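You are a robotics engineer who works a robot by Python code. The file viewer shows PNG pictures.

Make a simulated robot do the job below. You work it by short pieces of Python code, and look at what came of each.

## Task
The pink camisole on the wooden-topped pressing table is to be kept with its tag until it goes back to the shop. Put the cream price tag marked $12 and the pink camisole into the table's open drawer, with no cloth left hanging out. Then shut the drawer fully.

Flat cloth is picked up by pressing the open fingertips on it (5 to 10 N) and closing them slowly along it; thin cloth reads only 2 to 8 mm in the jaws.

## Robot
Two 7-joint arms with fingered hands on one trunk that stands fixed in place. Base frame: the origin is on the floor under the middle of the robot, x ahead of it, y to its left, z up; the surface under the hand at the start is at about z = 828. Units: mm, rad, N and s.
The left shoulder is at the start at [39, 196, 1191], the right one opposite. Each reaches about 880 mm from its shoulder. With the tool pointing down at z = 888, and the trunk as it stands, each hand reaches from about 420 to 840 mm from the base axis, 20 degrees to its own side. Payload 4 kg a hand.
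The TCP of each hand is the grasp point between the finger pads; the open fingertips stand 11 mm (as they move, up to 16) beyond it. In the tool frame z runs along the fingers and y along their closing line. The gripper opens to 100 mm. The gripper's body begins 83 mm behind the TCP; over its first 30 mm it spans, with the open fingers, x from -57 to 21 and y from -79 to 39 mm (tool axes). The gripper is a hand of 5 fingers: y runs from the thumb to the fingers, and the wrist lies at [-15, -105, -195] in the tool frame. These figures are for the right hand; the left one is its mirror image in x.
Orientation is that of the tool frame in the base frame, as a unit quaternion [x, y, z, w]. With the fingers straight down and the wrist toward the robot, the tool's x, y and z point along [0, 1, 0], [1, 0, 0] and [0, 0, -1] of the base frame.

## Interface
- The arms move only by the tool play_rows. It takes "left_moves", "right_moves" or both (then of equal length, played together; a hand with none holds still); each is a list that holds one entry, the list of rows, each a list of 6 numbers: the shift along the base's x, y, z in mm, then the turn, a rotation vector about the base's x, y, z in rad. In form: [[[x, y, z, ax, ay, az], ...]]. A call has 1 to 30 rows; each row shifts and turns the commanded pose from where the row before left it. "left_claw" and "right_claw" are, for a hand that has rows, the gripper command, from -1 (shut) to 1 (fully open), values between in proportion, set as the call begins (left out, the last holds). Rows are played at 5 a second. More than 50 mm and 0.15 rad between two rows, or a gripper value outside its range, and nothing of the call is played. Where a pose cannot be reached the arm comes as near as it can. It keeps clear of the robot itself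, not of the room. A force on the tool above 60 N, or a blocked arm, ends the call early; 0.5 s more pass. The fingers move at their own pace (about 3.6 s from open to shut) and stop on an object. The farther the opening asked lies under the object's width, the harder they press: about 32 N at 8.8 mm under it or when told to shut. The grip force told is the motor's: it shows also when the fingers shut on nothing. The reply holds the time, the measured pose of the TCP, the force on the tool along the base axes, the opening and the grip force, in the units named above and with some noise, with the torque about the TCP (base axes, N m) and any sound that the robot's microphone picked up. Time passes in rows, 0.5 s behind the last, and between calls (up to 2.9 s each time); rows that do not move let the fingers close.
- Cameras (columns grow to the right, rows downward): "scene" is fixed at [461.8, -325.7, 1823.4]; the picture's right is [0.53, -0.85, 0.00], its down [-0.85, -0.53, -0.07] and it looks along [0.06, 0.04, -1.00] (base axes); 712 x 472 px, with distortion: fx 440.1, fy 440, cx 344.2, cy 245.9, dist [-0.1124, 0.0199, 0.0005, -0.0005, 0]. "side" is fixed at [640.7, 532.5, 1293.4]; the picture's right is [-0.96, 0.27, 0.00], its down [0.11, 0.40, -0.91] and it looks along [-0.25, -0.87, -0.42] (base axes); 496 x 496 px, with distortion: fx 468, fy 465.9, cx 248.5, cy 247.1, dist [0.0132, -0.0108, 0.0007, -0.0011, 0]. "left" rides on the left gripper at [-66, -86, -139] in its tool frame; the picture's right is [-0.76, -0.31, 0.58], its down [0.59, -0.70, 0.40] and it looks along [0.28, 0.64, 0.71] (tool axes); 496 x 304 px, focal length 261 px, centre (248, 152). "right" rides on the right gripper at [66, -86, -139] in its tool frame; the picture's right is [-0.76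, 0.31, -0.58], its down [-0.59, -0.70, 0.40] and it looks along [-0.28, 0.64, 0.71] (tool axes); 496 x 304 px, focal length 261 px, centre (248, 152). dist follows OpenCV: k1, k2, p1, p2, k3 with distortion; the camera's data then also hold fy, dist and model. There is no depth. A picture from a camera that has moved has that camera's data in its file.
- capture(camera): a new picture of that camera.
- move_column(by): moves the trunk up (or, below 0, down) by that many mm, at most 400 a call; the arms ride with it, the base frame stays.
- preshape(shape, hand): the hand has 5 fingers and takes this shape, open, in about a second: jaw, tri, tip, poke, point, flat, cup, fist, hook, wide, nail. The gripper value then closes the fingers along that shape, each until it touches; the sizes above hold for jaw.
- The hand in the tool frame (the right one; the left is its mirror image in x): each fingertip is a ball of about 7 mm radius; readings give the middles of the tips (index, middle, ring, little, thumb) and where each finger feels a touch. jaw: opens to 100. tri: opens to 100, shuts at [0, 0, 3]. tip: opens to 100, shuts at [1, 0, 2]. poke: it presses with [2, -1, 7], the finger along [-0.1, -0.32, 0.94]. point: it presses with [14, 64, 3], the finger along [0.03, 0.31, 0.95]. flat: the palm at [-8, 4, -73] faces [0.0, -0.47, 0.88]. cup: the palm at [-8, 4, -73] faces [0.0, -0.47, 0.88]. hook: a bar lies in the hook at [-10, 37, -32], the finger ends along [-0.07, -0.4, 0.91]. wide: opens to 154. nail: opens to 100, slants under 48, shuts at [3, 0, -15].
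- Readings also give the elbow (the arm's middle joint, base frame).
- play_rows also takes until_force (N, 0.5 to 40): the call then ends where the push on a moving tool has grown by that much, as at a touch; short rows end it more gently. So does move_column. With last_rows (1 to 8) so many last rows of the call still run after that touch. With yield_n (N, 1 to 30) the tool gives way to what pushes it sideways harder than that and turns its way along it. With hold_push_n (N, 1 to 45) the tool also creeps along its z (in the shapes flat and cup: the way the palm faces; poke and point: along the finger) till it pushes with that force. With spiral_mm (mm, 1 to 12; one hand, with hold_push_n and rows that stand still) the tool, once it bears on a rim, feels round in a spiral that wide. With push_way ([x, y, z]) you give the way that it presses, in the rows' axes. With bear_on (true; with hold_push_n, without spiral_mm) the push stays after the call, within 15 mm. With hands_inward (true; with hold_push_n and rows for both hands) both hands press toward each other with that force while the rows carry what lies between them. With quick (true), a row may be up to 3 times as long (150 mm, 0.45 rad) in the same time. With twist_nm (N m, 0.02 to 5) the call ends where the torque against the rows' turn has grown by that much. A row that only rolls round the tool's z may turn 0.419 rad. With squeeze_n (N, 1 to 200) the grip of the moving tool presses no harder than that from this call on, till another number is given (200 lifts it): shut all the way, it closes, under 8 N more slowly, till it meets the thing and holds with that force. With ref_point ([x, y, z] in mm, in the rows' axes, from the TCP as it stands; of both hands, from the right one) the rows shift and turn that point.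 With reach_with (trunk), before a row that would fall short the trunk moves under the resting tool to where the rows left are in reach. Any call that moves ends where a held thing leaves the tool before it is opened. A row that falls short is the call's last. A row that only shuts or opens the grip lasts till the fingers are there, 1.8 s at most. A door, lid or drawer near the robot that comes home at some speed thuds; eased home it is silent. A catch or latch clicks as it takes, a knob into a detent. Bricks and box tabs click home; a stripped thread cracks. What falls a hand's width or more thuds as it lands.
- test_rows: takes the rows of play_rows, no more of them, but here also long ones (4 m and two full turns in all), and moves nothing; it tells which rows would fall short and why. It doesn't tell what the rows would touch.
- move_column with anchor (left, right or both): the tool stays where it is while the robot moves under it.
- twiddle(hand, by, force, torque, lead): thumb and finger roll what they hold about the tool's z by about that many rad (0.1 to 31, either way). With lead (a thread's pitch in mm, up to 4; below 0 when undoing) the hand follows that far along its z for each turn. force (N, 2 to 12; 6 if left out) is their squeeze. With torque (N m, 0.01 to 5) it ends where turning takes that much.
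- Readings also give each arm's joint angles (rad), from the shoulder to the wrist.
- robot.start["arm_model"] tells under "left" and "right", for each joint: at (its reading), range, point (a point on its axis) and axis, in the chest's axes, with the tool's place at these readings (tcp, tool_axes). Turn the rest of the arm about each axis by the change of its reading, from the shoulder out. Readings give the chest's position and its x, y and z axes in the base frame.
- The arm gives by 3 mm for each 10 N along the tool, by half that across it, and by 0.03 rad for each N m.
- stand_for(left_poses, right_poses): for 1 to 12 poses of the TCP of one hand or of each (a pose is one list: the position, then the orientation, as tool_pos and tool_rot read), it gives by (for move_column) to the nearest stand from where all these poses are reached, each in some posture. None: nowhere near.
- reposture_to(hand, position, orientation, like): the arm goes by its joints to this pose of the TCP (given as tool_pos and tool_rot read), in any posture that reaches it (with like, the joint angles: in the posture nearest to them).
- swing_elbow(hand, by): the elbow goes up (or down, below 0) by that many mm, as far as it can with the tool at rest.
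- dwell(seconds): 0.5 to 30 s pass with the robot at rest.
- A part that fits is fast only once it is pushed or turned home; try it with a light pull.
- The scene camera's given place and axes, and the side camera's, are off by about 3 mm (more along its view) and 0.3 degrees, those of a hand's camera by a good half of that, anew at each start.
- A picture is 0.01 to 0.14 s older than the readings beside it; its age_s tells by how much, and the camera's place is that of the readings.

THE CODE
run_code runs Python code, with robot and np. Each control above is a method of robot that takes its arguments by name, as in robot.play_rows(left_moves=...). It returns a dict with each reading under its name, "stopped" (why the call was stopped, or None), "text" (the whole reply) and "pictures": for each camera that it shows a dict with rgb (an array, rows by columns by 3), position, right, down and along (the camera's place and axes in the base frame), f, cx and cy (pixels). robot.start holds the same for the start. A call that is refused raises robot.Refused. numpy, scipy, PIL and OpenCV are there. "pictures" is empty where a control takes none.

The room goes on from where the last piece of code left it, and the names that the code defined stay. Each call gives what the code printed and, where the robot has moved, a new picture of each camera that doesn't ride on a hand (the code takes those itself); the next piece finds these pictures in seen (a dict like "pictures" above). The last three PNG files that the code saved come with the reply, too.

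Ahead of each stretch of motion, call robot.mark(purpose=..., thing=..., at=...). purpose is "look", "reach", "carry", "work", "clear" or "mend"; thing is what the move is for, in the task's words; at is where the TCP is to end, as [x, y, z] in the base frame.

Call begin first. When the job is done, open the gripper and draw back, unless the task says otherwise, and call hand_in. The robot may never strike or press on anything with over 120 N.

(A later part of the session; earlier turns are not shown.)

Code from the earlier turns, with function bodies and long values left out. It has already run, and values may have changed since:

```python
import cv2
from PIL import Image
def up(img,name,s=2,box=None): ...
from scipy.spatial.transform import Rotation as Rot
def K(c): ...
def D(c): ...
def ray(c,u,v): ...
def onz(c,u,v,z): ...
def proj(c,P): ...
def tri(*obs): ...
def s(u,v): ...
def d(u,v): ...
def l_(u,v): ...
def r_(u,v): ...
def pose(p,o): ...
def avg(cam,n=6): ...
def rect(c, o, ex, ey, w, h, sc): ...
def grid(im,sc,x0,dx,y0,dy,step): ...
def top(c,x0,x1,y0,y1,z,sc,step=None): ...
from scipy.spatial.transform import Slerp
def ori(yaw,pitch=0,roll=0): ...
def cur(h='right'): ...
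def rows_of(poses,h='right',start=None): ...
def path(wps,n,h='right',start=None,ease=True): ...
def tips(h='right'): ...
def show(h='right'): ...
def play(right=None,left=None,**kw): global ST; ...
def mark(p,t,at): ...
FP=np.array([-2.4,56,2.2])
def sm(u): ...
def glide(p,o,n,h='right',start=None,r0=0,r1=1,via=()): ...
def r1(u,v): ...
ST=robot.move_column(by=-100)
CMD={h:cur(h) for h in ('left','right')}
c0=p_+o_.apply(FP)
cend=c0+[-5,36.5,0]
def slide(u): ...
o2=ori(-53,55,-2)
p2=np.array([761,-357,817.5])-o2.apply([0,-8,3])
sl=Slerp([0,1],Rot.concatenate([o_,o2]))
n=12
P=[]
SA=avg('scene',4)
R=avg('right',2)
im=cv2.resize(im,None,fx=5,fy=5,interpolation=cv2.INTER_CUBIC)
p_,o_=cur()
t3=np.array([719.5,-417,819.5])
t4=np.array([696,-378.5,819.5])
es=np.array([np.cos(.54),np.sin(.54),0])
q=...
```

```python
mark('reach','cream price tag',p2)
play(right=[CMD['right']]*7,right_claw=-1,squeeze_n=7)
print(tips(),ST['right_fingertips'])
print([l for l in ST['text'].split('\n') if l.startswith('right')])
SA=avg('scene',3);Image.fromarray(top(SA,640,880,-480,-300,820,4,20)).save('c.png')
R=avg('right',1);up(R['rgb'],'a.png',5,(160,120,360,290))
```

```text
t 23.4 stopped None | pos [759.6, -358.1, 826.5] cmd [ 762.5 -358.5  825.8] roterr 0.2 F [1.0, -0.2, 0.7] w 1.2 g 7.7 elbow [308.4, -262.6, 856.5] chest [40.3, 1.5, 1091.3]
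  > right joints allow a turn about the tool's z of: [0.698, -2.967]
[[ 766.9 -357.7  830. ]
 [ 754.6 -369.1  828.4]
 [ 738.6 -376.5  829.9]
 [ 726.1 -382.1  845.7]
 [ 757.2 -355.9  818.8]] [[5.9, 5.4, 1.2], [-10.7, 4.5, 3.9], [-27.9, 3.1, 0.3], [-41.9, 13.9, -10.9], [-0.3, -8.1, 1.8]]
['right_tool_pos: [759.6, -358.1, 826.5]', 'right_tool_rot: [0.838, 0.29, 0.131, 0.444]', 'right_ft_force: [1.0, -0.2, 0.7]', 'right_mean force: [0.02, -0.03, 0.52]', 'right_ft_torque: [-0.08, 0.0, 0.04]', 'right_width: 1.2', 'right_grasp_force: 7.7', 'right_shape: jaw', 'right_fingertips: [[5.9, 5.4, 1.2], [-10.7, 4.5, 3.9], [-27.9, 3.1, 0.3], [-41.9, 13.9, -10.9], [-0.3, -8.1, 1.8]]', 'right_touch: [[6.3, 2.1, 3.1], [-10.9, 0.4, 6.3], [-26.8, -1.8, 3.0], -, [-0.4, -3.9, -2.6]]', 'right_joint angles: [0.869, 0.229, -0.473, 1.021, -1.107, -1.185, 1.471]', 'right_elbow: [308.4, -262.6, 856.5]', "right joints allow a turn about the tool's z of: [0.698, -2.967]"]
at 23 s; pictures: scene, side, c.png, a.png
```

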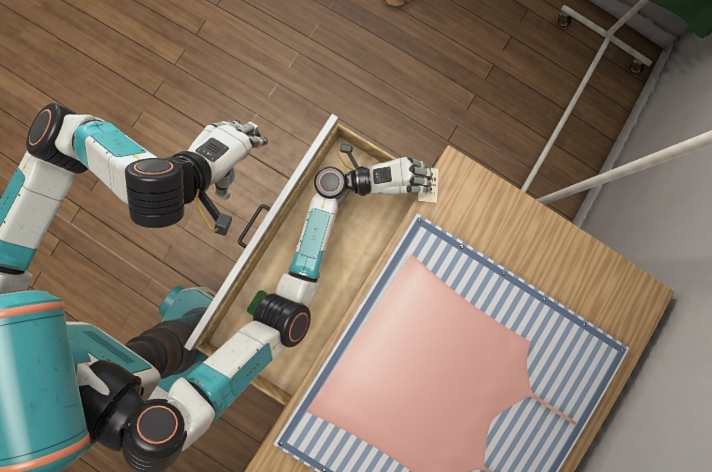

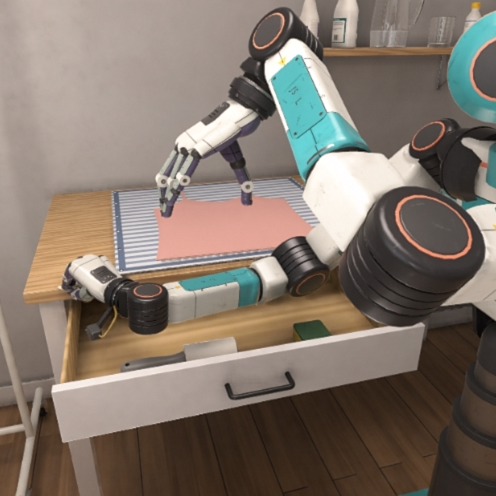

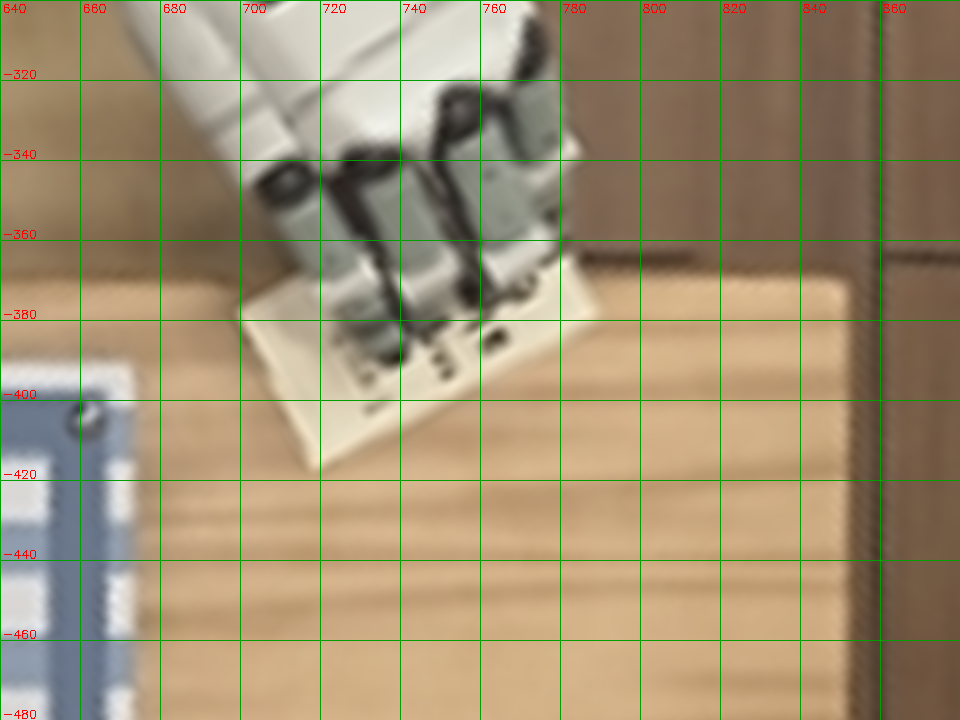

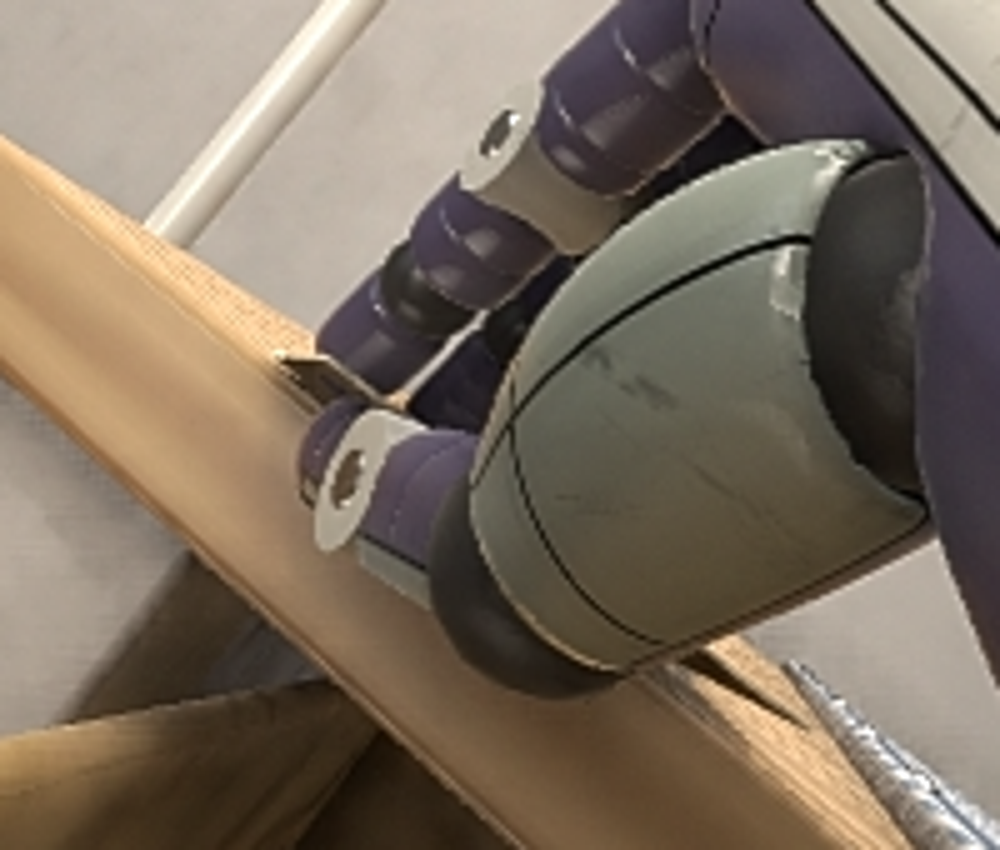

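```python
o3=ori(-53,27,0)
p3=np.array([705,-292,775.])
P=glide(p3,o3,14,via=[p2+[-8,14,18],np.array([718,-298,838.])],r0=0.15)
print(robot.test_rows(right_moves=[rows_of(P+[(p3+[0,0,-55],o3)])])['text'])
mark('carry','cream price tag',p3+[0,0,-52])
play(right=P)
print(tips(),ST['right_fingertips'],ST.get('right_touch'))
R=avg('right',1);up(R['rgb'],'a.png',2.5)
SA=avg('scene',3);Image.fromarray(top(SA,560,800,-400,-180,760,4,20)).save('c.png')
```

```text
every row is in reach
right fingertips at the last pose, as now bent (base frame): [[711.0, -292.0, 722.0], [698.0, -303.0, 720.0], [682.0, -311.0, 722.0], [673.0, -324.0, 737.0], [699.0, -287.0, 715.0]]
t 27.2 stopped None | pos [702.8, -291.3, 776.3] cmd [ 705. -292.  775.] roterr 0.4 F [-0.6, 0.0, -0.9] w 1.4 g 6.7 elbow [284.0, -254.3, 835.9] chest [40.4, 1.4, 1091.3]
  > right joints allow a turn about the tool's z of: [1.222, -2.967]
[[ 710.7 -292.   777.7]
 [ 697.7 -301.2  775.7]
 [ 682.  -309.5  777.9]
 [ 674.  -324.9  793. ]
 [ 699.5 -286.7  770.9]] [[5.9, 5.4, 1.2], [-10.1, 4.0, 2.7], [-27.6, 2.3, -0.5], [-43.3, 15.7, -10.6], [0.2, -7.5, 2.2]] [[6.1, -0.1, 1.4], [-10.3, -1.8, 3.6], [-27.0, -4.0, 1.2], None, [-1.0, -2.6, 1.9]]
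at 27 s; pictures: scene, side, a.png, c.png
```

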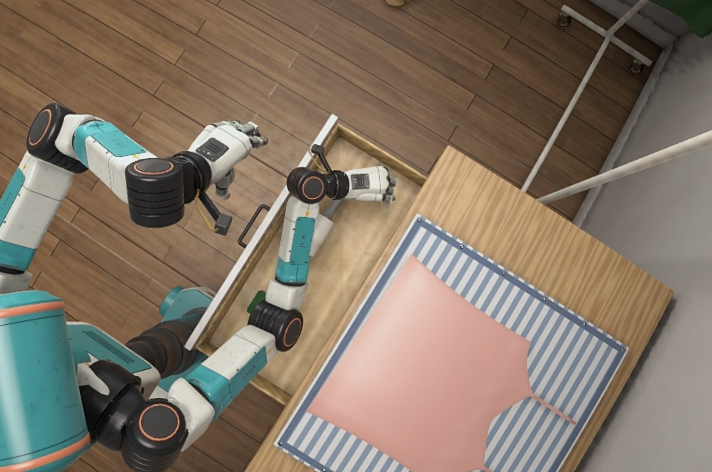

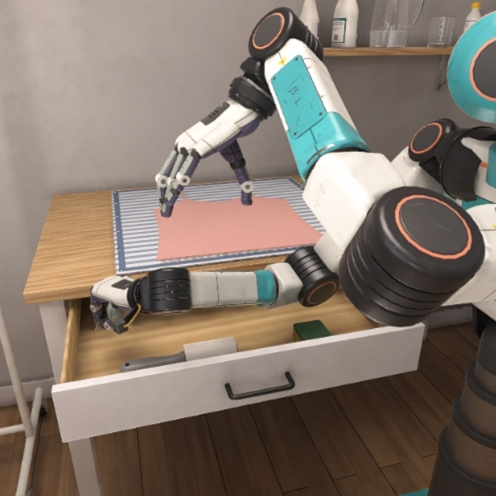

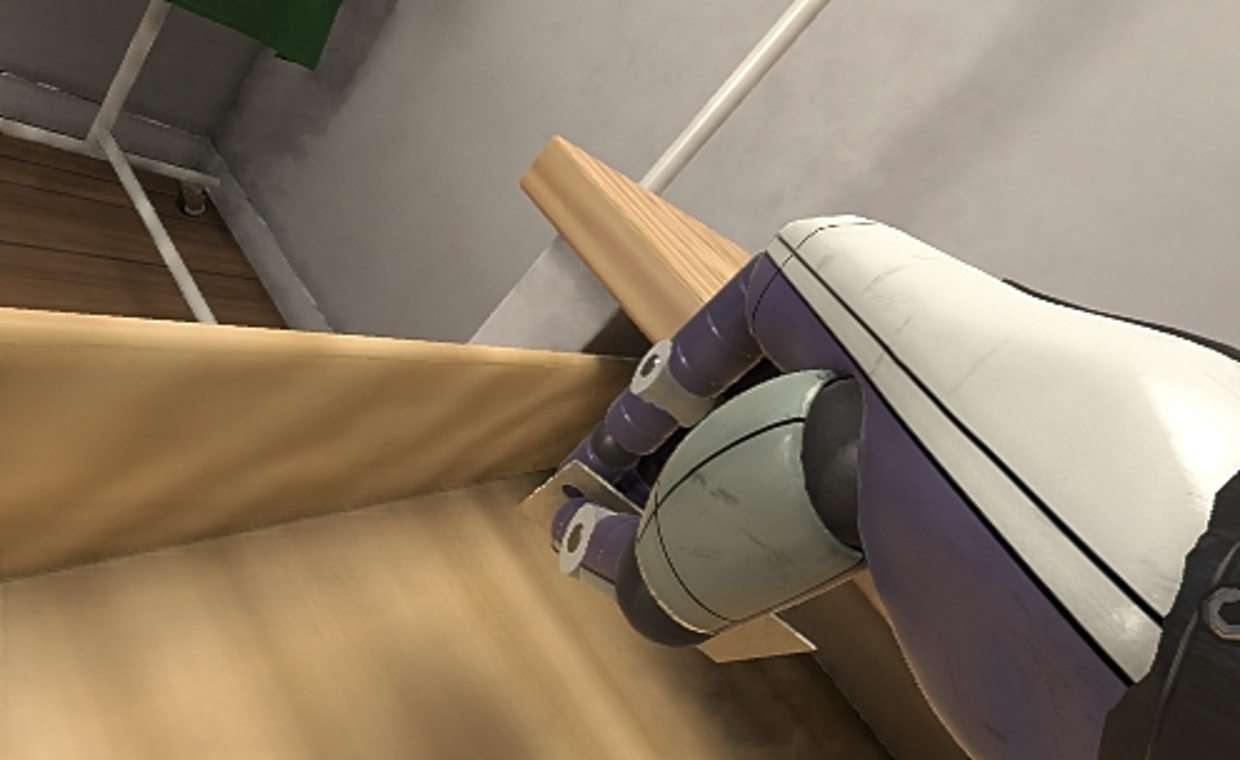

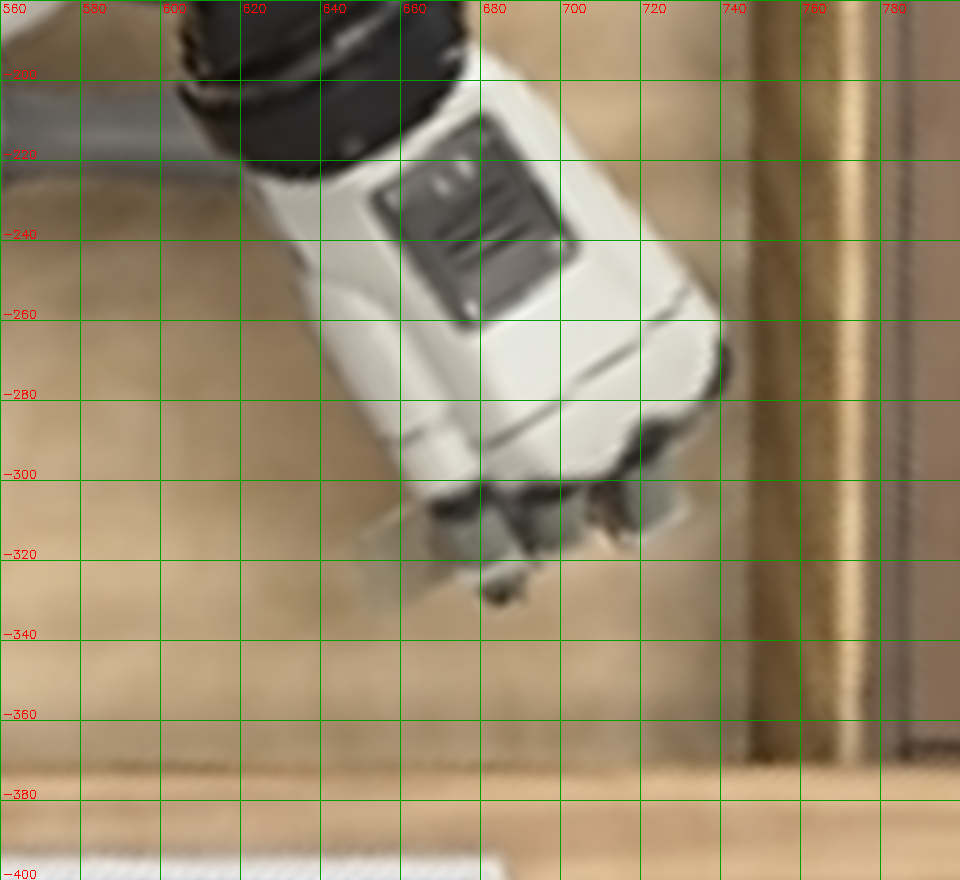

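```python
mark('carry','cream price tag',[705,-292,720])
zs=[770,765,760,755,750,745,740,736,732,729,726,724,722,720,718,716]
play(right=[(np.array([705,-292,z*1.]),o3) for z in zs],until_force=1.5)
print(tips(),ST.get('right_touch'))
R=avg('right',1);up(R['rgb'],'a.png',2.5)
```

```text
t 30.9 stopped None | pos [703.2, -290.6, 717.5] cmd [ 705. -292.  716.] roterr 0.5 F [-0.5, 0.9, 1.3] w 1.1 g 7.1 elbow [280.2, -256.4, 833.1] chest [40.4, 1.5, 1091.2]
  > right joints allow a turn about the tool's z of: [0.873, -2.793]
[[ 711.1 -291.3  718.8]
 [ 698.1 -300.5  716.9]
 [ 682.4 -308.8  719.1]
 [ 674.5 -324.2  734.2]
 [ 698.7 -285.4  712.4]] [[6.2, -0.5, 2.2], [-9.9, -0.6, 4.8], [-26.9, -4.2, 1.3], None, [-1.3, -2.1, 1.1]]
at 31 s; pictures: scene, side, a.png
```

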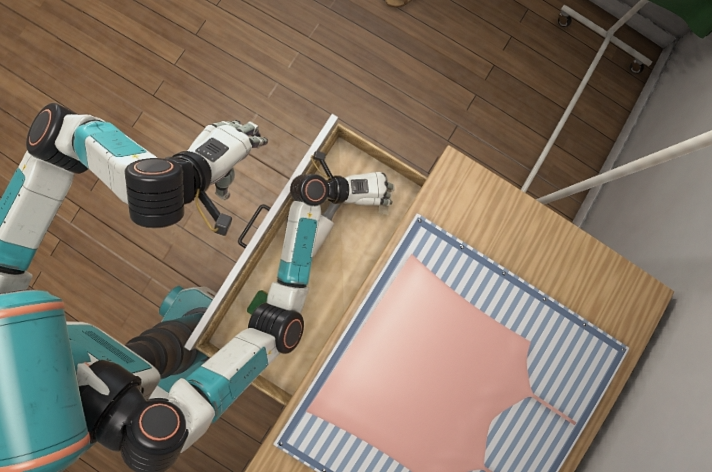

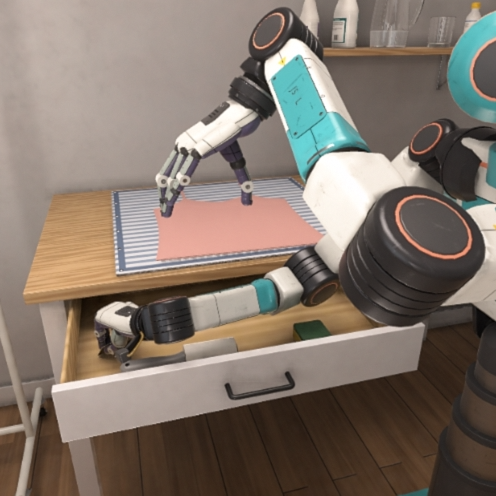

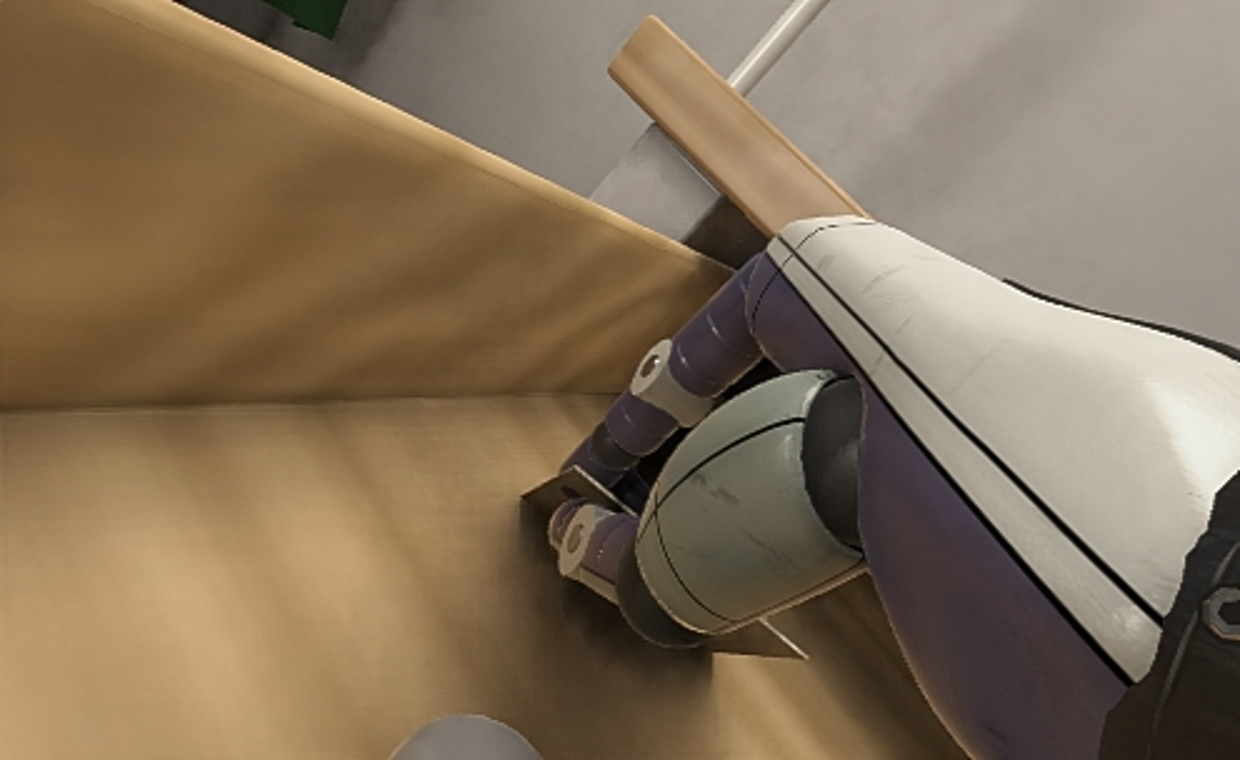

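```python
mark('clear','cream price tag',[703,-289,838])
play(right=[(np.array([705-0.25*i,-292+0.35*i,z*1.]),o3) for i,z in enumerate([716.5,717.5,719,721,723.5,727,732,738])],right_claw=0.1,squeeze_n=200)
R=avg('right',1);up(R['rgb'],'b.png',2)
if ST['right_width']>25:
    ST=robot.move_column(by=100)
    CMD={h:cur(h) for h in ('left','right')}
    show();show('left')
print(ST.get('right_touch'),ST['right_joint angles'],ST['left_joint angles'],ST['chest axes'])
R=avg('right',1);up(R['rgb'],'a.png',2)
```

```text
t 34.3 stopped None | pos [701.7, -288.6, 738.0] cmd [ 703.2 -289.6  738. ] roterr 0.5 F [-0.9, 0.8, 0.2] w 55.5 g 0.0 elbow [282.8, -259.0, 832.7] chest [40.4, 1.5, 1091.2]
  > right joints allow a turn about the tool's z of: [1.047, -2.793]
t 36.1 stopped None | pos [702.4, -288.4, 838.3] cmd [ 702.4 -288.4  838.3] roterr 0.0 F [0.4, 0.3, 0.0] w 55.5 g 0.1 elbow [267.5, -195.9, 931.1] chest [19.7, 0.3, 1192.2]
t 36.1 stopped None | pos [528.8, -75.5, 1178.2] cmd [ 528.8  -75.5 1178.2] roterr 0.0 F [0.7, -0.8, 0.2] w 100.0 g 0.1 elbow [382.1, 200.5, 1198.3] chest [19.7, 0.3, 1192.2]
None [0.693, 0.017, -0.168, 1.152, -0.874, -1.227, 1.147] [1.609, 0.089, -0.984, 1.634, 0.857, -2.011, 1.171] [[0.9979, 0.0, -0.0642], [0.0, 1.0, 0.0001], [0.0642, -0.0001, 0.9979]]
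at 36 s; pictures: scene, side, b.png, a.png
```

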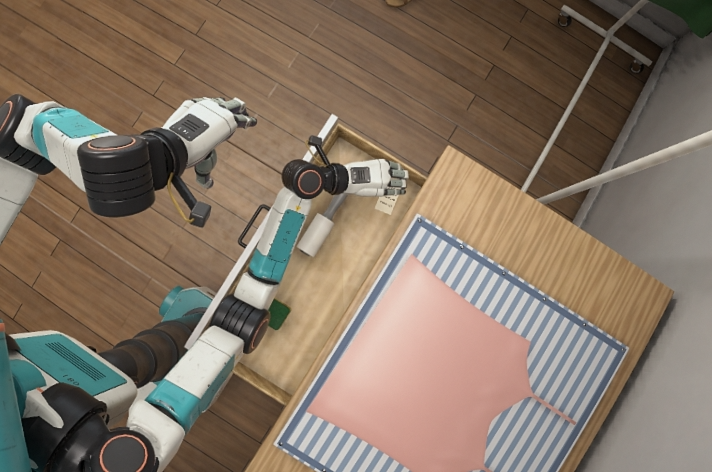

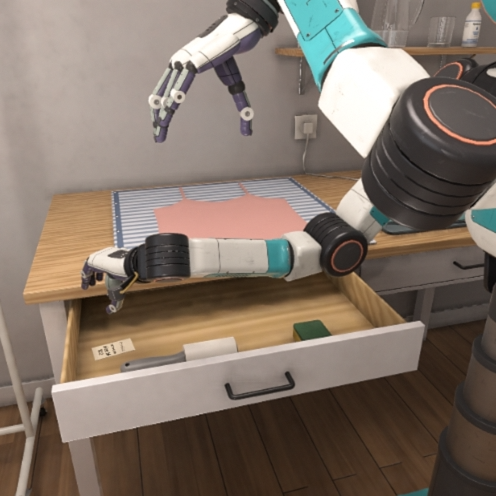

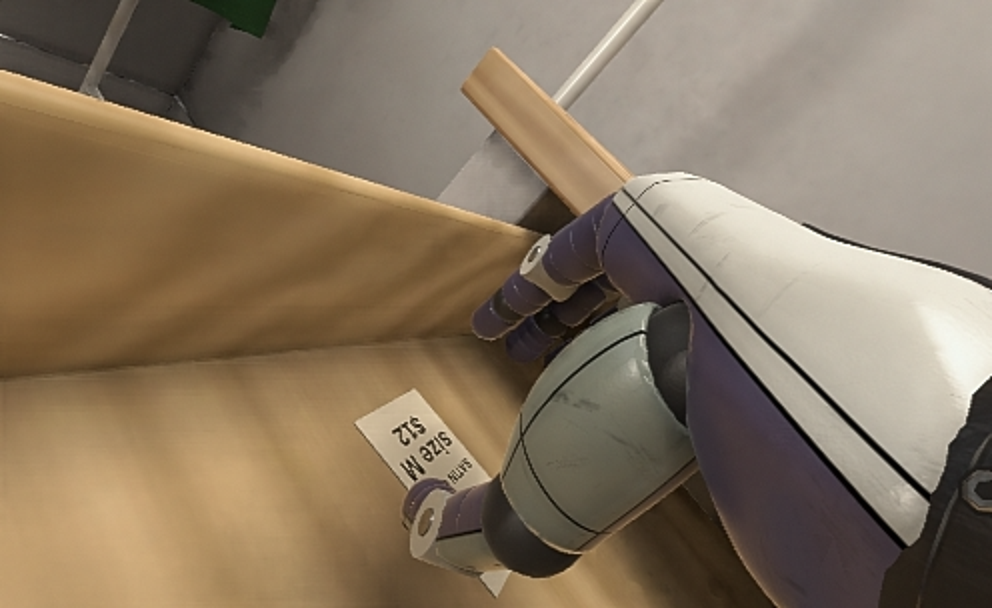

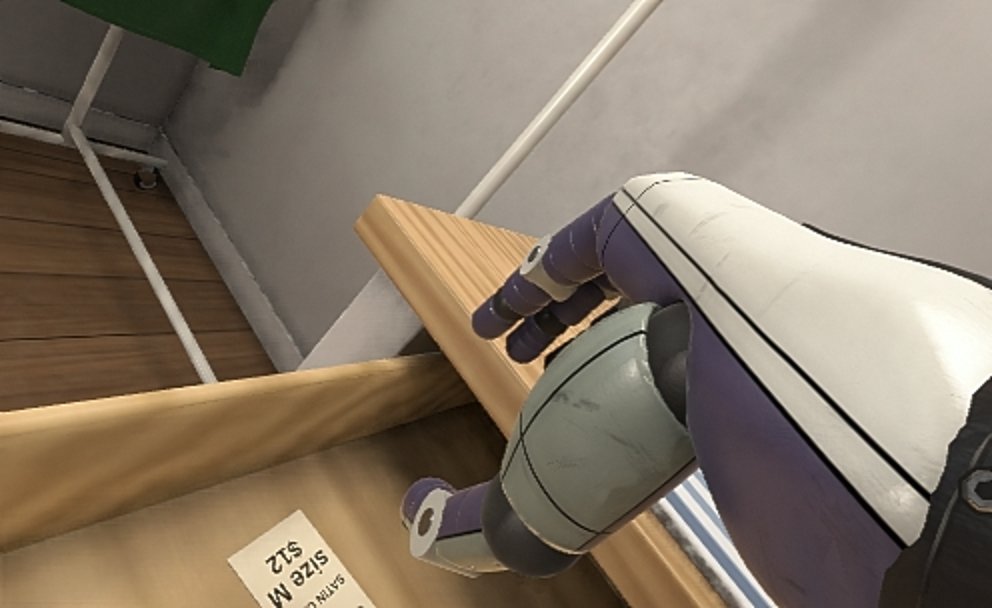

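```python
oc=ori(-10,0,0); pc=np.array([366,-662,852.])
PR=glide(pc,oc,20,via=[np.array([660,-345,885.]),np.array([420,-612,895.])])
ol=ori(-65,48,0); pl=np.array([415,5,730.])
PL=glide(pl,ol,20,h='left',via=[np.array([480,10,930.])])
for P,h in ((PR,'right'),(PL,'left')):
    rr=np.array(rows_of(P,h));print(np.linalg.norm(rr[:,:3],axis=1).max(),np.linalg.norm(rr[:,3:],axis=1).max())
print(robot.test_rows(right_moves=[rows_of(PR)],left_moves=[rows_of(PL,'left')])['text'])
print(robot.test_rows(left_moves=[rows_of(PL+glide([415,-365,718],ol,8,'left',PL[-1]),'left')])['text'])
print(robot.test_rows(right_moves=[rows_of(PR[1::2]+glide([400,-600,1190],ori(-20,25),8,'right',PR[-1])+glide([540,-260,1190],ori(-20,25),8,'right',(np.array([400,-600,1190.]),ori(-20,25))))],left_moves=[rows_of(PL[1::2]+[PL[-1]]*16,'left')])['text'])
sh=np.array([39,-196,1191.])
for p,o in PR[::2]:
    w=p+o.apply([-15,-105,-195]);dv=w-sh;dd=np.linalg.norm(dv);u=dv/dd;a=(344.5**2-318.4**2+dd*dd)/2/dd;r=np.sqrt(344.5**2-a*a)
    dn=np.array([0,0,-1.])+u*u[2];dn/=np.linalg.norm(dn);print(p,'lowest elbow',sh+a*u+r*dn)
```

```text
38.06138923904446 0.05978566323952843
31.834581325375748 0.09488640547049938
every row is in reach
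left fingertips at the last pose, as now bent (base frame): [[424.0, -31.0, 773.0], [441.0, -28.0, 772.0], [455.0, -19.0, 775.0], [461.0, 5.0, 786.0], [398.0, 37.0, 687.0]]
right fingertips at the last pose, as now bent (base frame): [[400.0, -663.0, 849.0], [398.0, -680.0, 849.0], [395.0, -696.0, 853.0], [393.0, -711.0, 866.0], [330.0, -656.0, 849.0]]
every row is in reach
left fingertips at the last pose, as now bent (base frame): [[424.0, -401.0, 761.0], [441.0, -398.0, 760.0], [455.0, -389.0, 763.0], [461.0, -365.0, 774.0], [398.0, -333.0, 675.0]]
every row is in reach
left fingertips at the last pose, as now bent (base frame): [[424.0, -32.0, 773.0], [441.0, -28.0, 772.0], [455.0, -19.0, 775.0], [461.0, 5.0, 785.0], [398.0, 37.0, 687.0]]
right fingertips at the last pose, as now bent (base frame): [[572.0, -266.0, 1201.0], [567.0, -282.0, 1202.0], [559.0, -298.0, 1206.0], [550.0, -310.0, 1218.0], [510.0, -250.0, 1173.0]]
[ 697.9 -294.6  844.7] lowest elbow [ 260.6 -181.8  927.6]
[ 681.3 -317.3  868.9] lowest elbow [ 248.9 -194.5  917.8]
[ 654.2 -352.2  885.7] lowest elbow [ 232.3 -213.3  906.4]
[ 615.9 -398.6  889.1] lowest elbow [ 209.9 -236.4  894.6]
[ 569.2 -452.8  891.9] lowest elbow [ 189.5 -262.9  888.4]
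[ 518.3 -509.4  893.7] lowest elbow [ 174.1 -293.3  889.4]
[ 469.  -562.   894.7] lowest elbow [ 163.  -326.9  897.5]
[ 426.4 -605.6  895. ] lowest elbow [ 153.8 -359.2  910.2]
[ 393.6 -637.1  880.8] lowest elbow [ 143.6 -380.1  919.3]
[ 372.  -656.7  858. ] lowest elbow [ 135.3 -390.2  923.2]
at 36 s; pictures: scene, side
```

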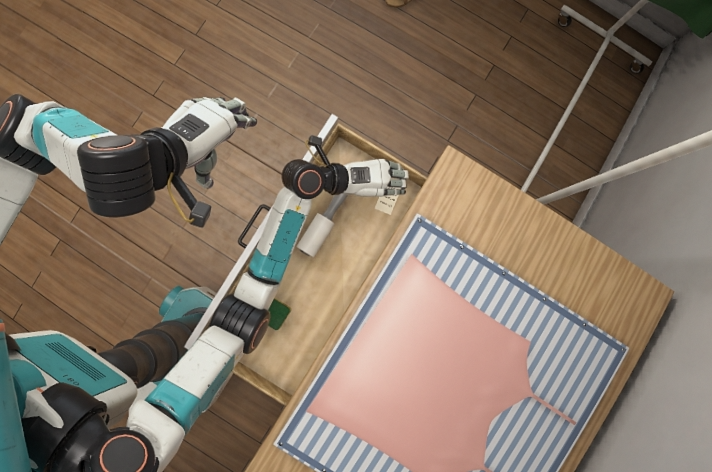

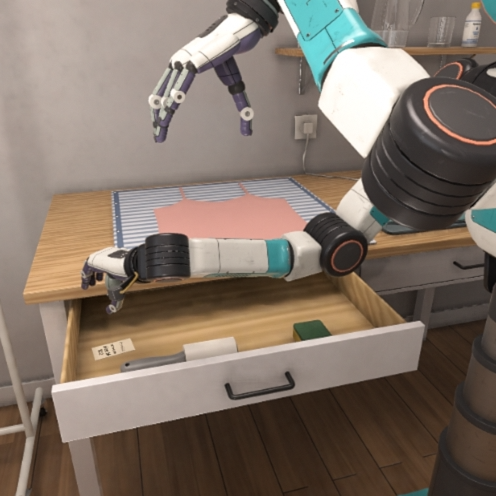

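```python
pc=np.array([366,-664,851.])
PR=glide(pc,oc,20,via=[np.array([660,-345,888.]),np.array([420,-612,895.])])
mark('reach','pink camisole',[366,-664,838])
play(right=PR,left=PL,right_claw=1)
if not ST['stopped']:
    play(right=[(pc+[0,0,-2.2*(i+1)],oc) for i in range(9)],until_force=4)
print(tips(),ST.get('right_touch'),ST['right_ft_torque'],ST['right_joint angles'])
R=avg('right',1);up(R['rgb'],'a.png',2)
```

```text
t 40.6 stopped None | pos [365.2, -664.5, 852.9] cmd [ 366. -664.  851.] roterr 0.5 F [-0.8, -0.3, -0.1] w 99.7 g 0.1 elbow [7.2, -470.6, 983.4] chest [19.0, -0.2, 1192.1]
  > left joints allow a turn about the tool's z of: [3.84, -1.745]
  > right joints allow a turn about the tool's z of: [3.142, -1.396]
t 40.6 stopped None | pos [414.4, 5.2, 731.8] cmd [415.   5. 730.] roterr 0.4 F [-0.8, 0.0, 0.3] w 100.0 g 0.0 elbow [125.5, 398.1, 924.3] chest [19.0, -0.2, 1192.1]
  > left joints allow a turn about the tool's z of: [3.84, -1.745]
  > right joints allow a turn about the tool's z of: [3.142, -1.396]
t 42.6 stopped stopped in row 8 (right hand): the force on the tool changed by as much as was asked; the commanded pose now lies on the row's line, as far along as the tool got | pos [365.1, -665.6, 839.8] cmd [ 365.1 -665.6  839.8] roterr 0.0 F [-1.2, 0.4, 1.8] w 97.4 g 0.0 elbow [11.8, -466.7, 981.9] chest [18.9, -0.0, 1192.0]
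  > right joints allow a turn about the tool's z of: [3.142, -1.222]
  > stopped in row 8 (right hand): the force on the tool changed by as much as was asked; the commanded pose now lies on the row's line, as far along as the tool got
[[ 420.4 -670.   839.9]
 [ 419.7 -685.8  835.7]
 [ 416.5 -703.3  840.7]
 [ 409.3 -717.3  860.7]
 [ 308.6 -655.5  836.8]] None [0.0, -0.02, -0.02] [-0.176, 0.853, 0.745, 1.438, 1.063, -1.21, -0.436]
at 43 s; pictures: scene, side, a.png
```

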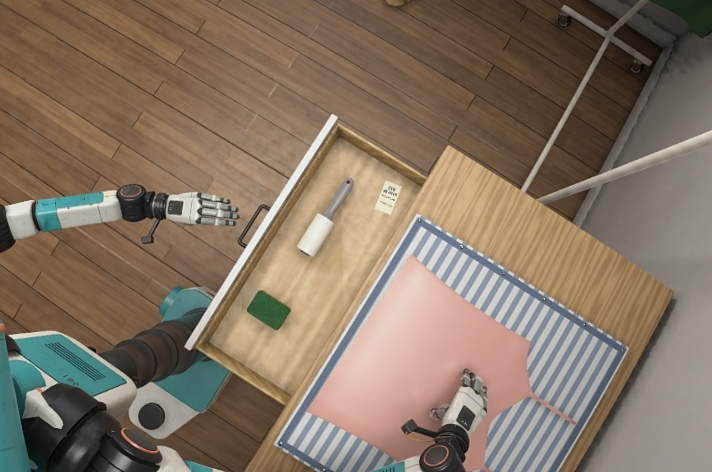

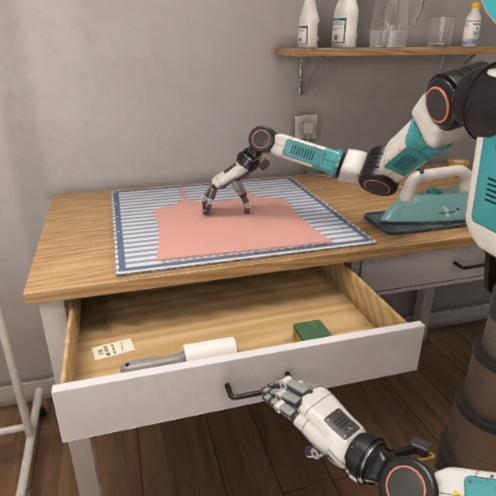

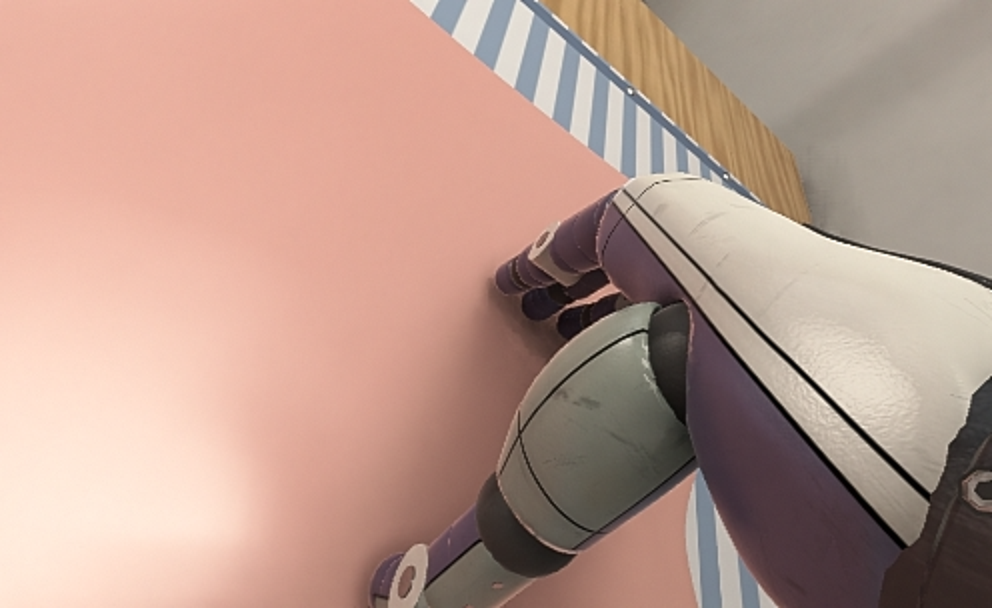

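```python
mark('reach','pink camisole',[365,-665,838])
play(right=[CMD['right']]*3,hold_push_n=7)
play(right=[CMD['right']]*20,right_claw=-1,hold_push_n=7)
print(tips(),ST['right_fingertips'],ST.get('right_touch'))
R=avg('right',1);up(R['rgb'],'a.png',2)
DA=avg('side',2);up(DA['rgb'],'b.png',5,(130,140,350,280))
```

```text
t 43.5 stopped None | pos [364.6, -665.4, 839.5] cmd [ 364.6 -665.4  839.5] roterr 0.0 F [0.7, -0.7, 4.4] w 100.0 g 0.0 elbow [11.0, -468.9, 980.7] chest [18.8, 0.3, 1192.1]
  > right joints allow a turn about the tool's z of: [3.142, -1.222]
t 52.5 stopped None | pos [365.1, -665.5, 842.6] cmd [ 365.1 -665.5  842.6] roterr 0.0 F [-1.3, -0.5, 7.0] w 0.0 g 31.9 elbow [9.8, -465.9, 981.1] chest [19.4, 0.7, 1191.3]
  > right joints allow a turn about the tool's z of: [3.142, -1.222]
[[ 370.3 -660.8  841.7]
 [ 363.9 -677.3  838.7]
 [ 360.5 -693.4  841.7]
 [ 359.4 -708.6  854.7]
 [ 352.4 -662.4  839.7]] [[5.5, 4.3, 0.9], [-11.8, 0.8, 4.0], [-28.3, 0.3, 1.1], [-43.5, 1.9, -11.8], [0.9, -13.1, 2.8]] None
at 53 s; pictures: scene, side, a.png, b.png
```

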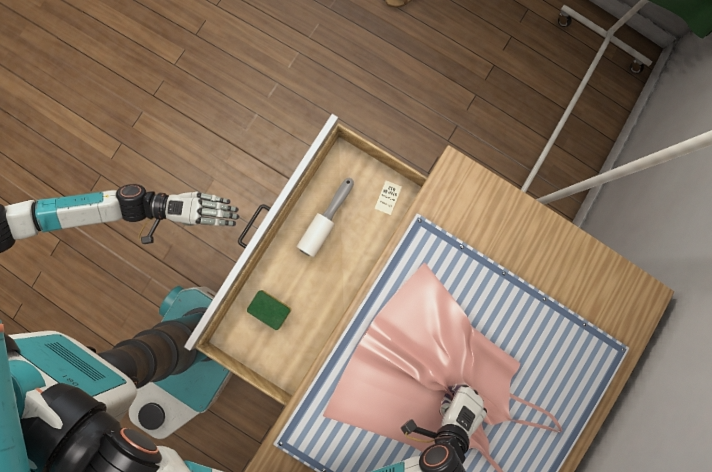

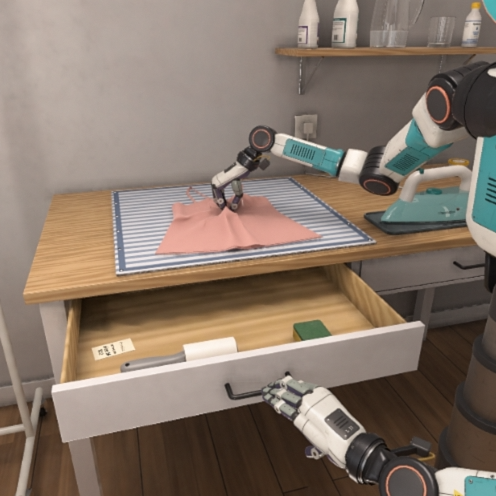

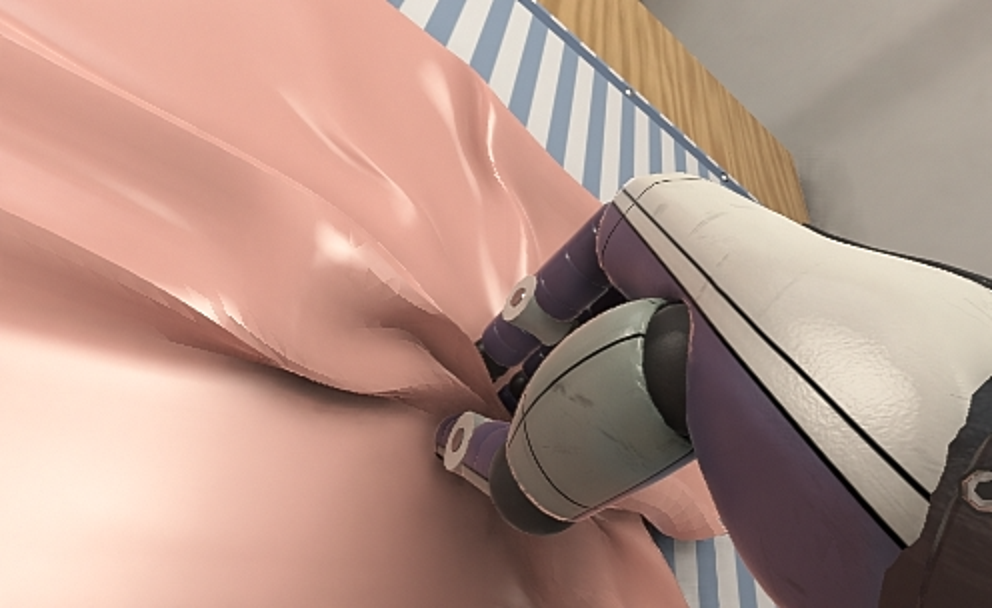

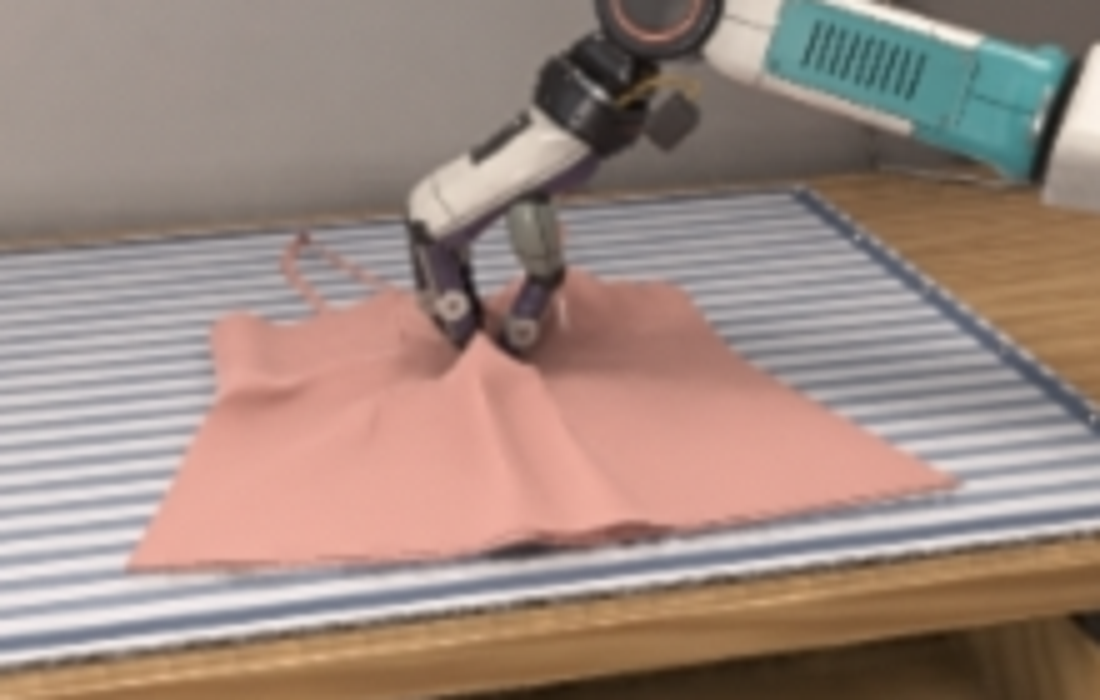

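```python
mark('carry','pink camisole',[375,-640,1000])
play(right=glide([375,-640,1000],ori(-12,8),10,via=[np.array([366,-664,880.])],r0=0.3))
print(ST['right_fingertips'],ST.get('right_touch'))
R=avg('right',1);up(R['rgb'],'a.png',2)
DA=avg('side',2);up(DA['rgb'],'b.png',5,(130,100,350,280))
```

```text
t 55.0 stopped None | pos [374.2, -638.9, 994.9] cmd [ 375. -640. 1000.] roterr 0.6 F [-0.6, 0.0, -1.1] w 0.0 g 32.0 elbow [12.5, -488.1, 1008.1] chest [19.2, -0.9, 1191.6]
  > right joints allow a turn about the tool's z of: [1.92, -1.745]
[[5.9, 2.7, 0.1], [-11.6, 2.1, 5.1], [-27.8, 1.0, 1.2], [-43.5, 1.9, -11.8], [0.9, -13.1, 2.8]] None
at 56 s; pictures: scene, side, a.png, b.png
```

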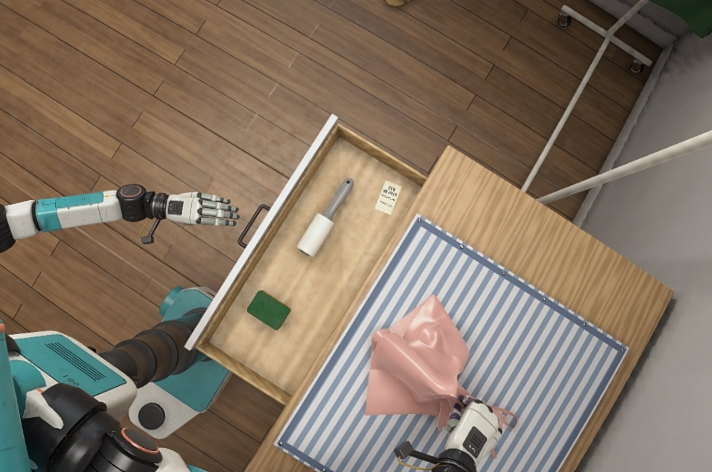

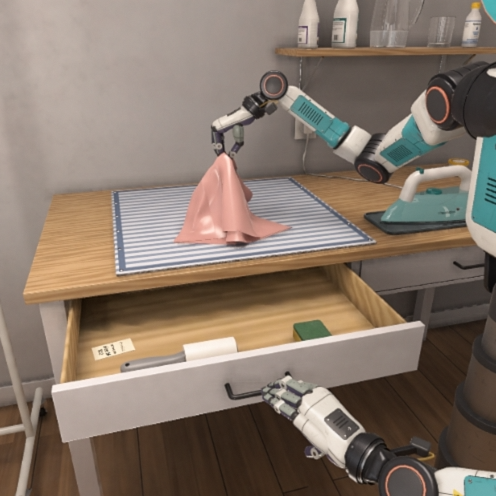

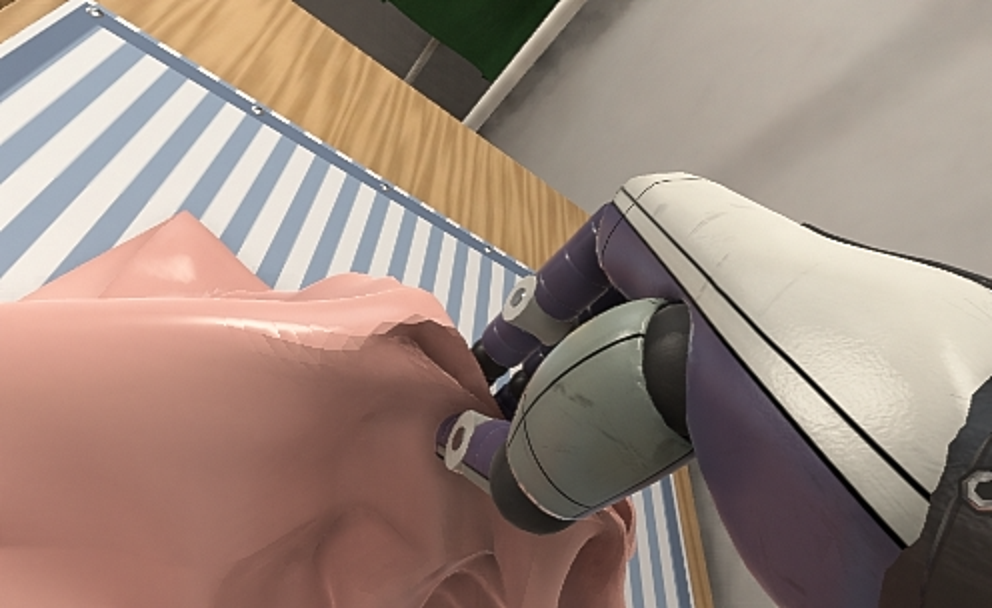

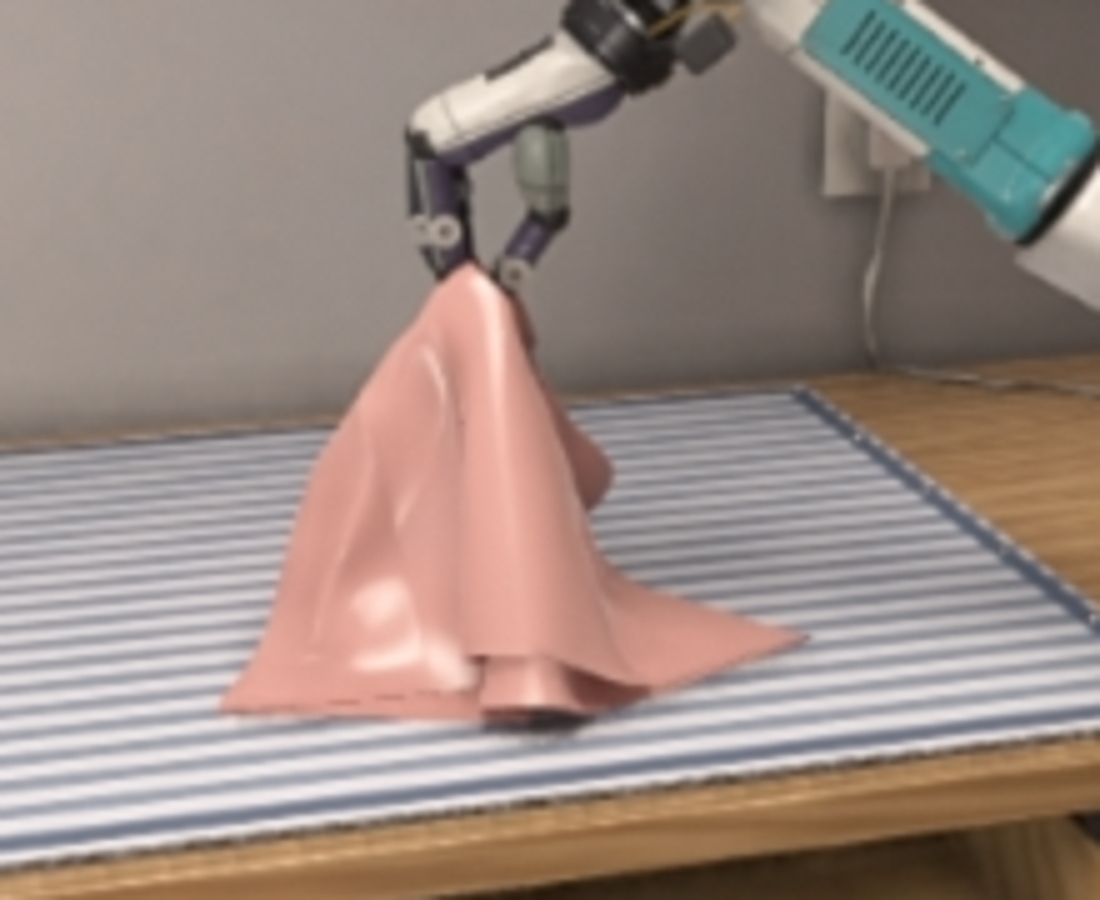

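```python
P=glide([420,-500,1175],ori(0,10),12,via=[np.array([388,-605,1110.])])
t=robot.test_rows(right_moves=[rows_of(P)])['text'];print(t)
for yw in (0,40,75):
    print(yw,robot.test_rows(right_moves=[rows_of(P+glide([420,-270,1150],ori(yw,10),8,start=P[-1])+glide([570,-290,750],ori(yw,0),8,start=(np.array([420,-270,1150.]),ori(yw,10))))])['text'].split('\n')[0])
if 'would fall short' not in t:
    mark('carry','pink camisole',[420,-500,1175])
    play(right=P)
    print(ST['right_fingertips'],ST['right_joint angles'])
    R=avg('right',1);up(R['rgb'],'a.png',2)
    DA=avg('side',2);up(DA['rgb'],'b.png',4,(80,20,380,300))
    L=avg('left',1);up(L['rgb'],'c.png',2)
```

```text
every row is in reach
right fingertips at the last pose, as now bent (base frame): [[423.0, -494.0, 1169.0], [422.0, -512.0, 1165.0], [421.0, -528.0, 1169.0], [419.0, -543.0, 1183.0], [407.0, -500.0, 1165.0]]
0 every row is in reach
40 every row is in reach
75 every row is in reach
t 58.8 stopped None | pos [417.6, -499.9, 1170.9] cmd [ 420. -500. 1175.] roterr 0.4 F [-0.6, 0.6, 0.6] w 0.0 g 32.5 elbow [53.9, -534.6, 1126.8] chest [18.9, -1.1, 1192.3]
  > right joints allow a turn about the tool's z of: [3.316, -2.793]
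[[6.0, 4.2, 1.0], [-11.6, 2.1, 5.1], [-27.8, 1.0, 1.2], [-43.5, 1.9, -11.8], [0.9, -13.1, 2.8]] [-0.042, 1.321, 0.843, 1.918, 1.398, -1.538, 0.159]
at 60 s; pictures: scene, side, a.png, b.png, c.png
```

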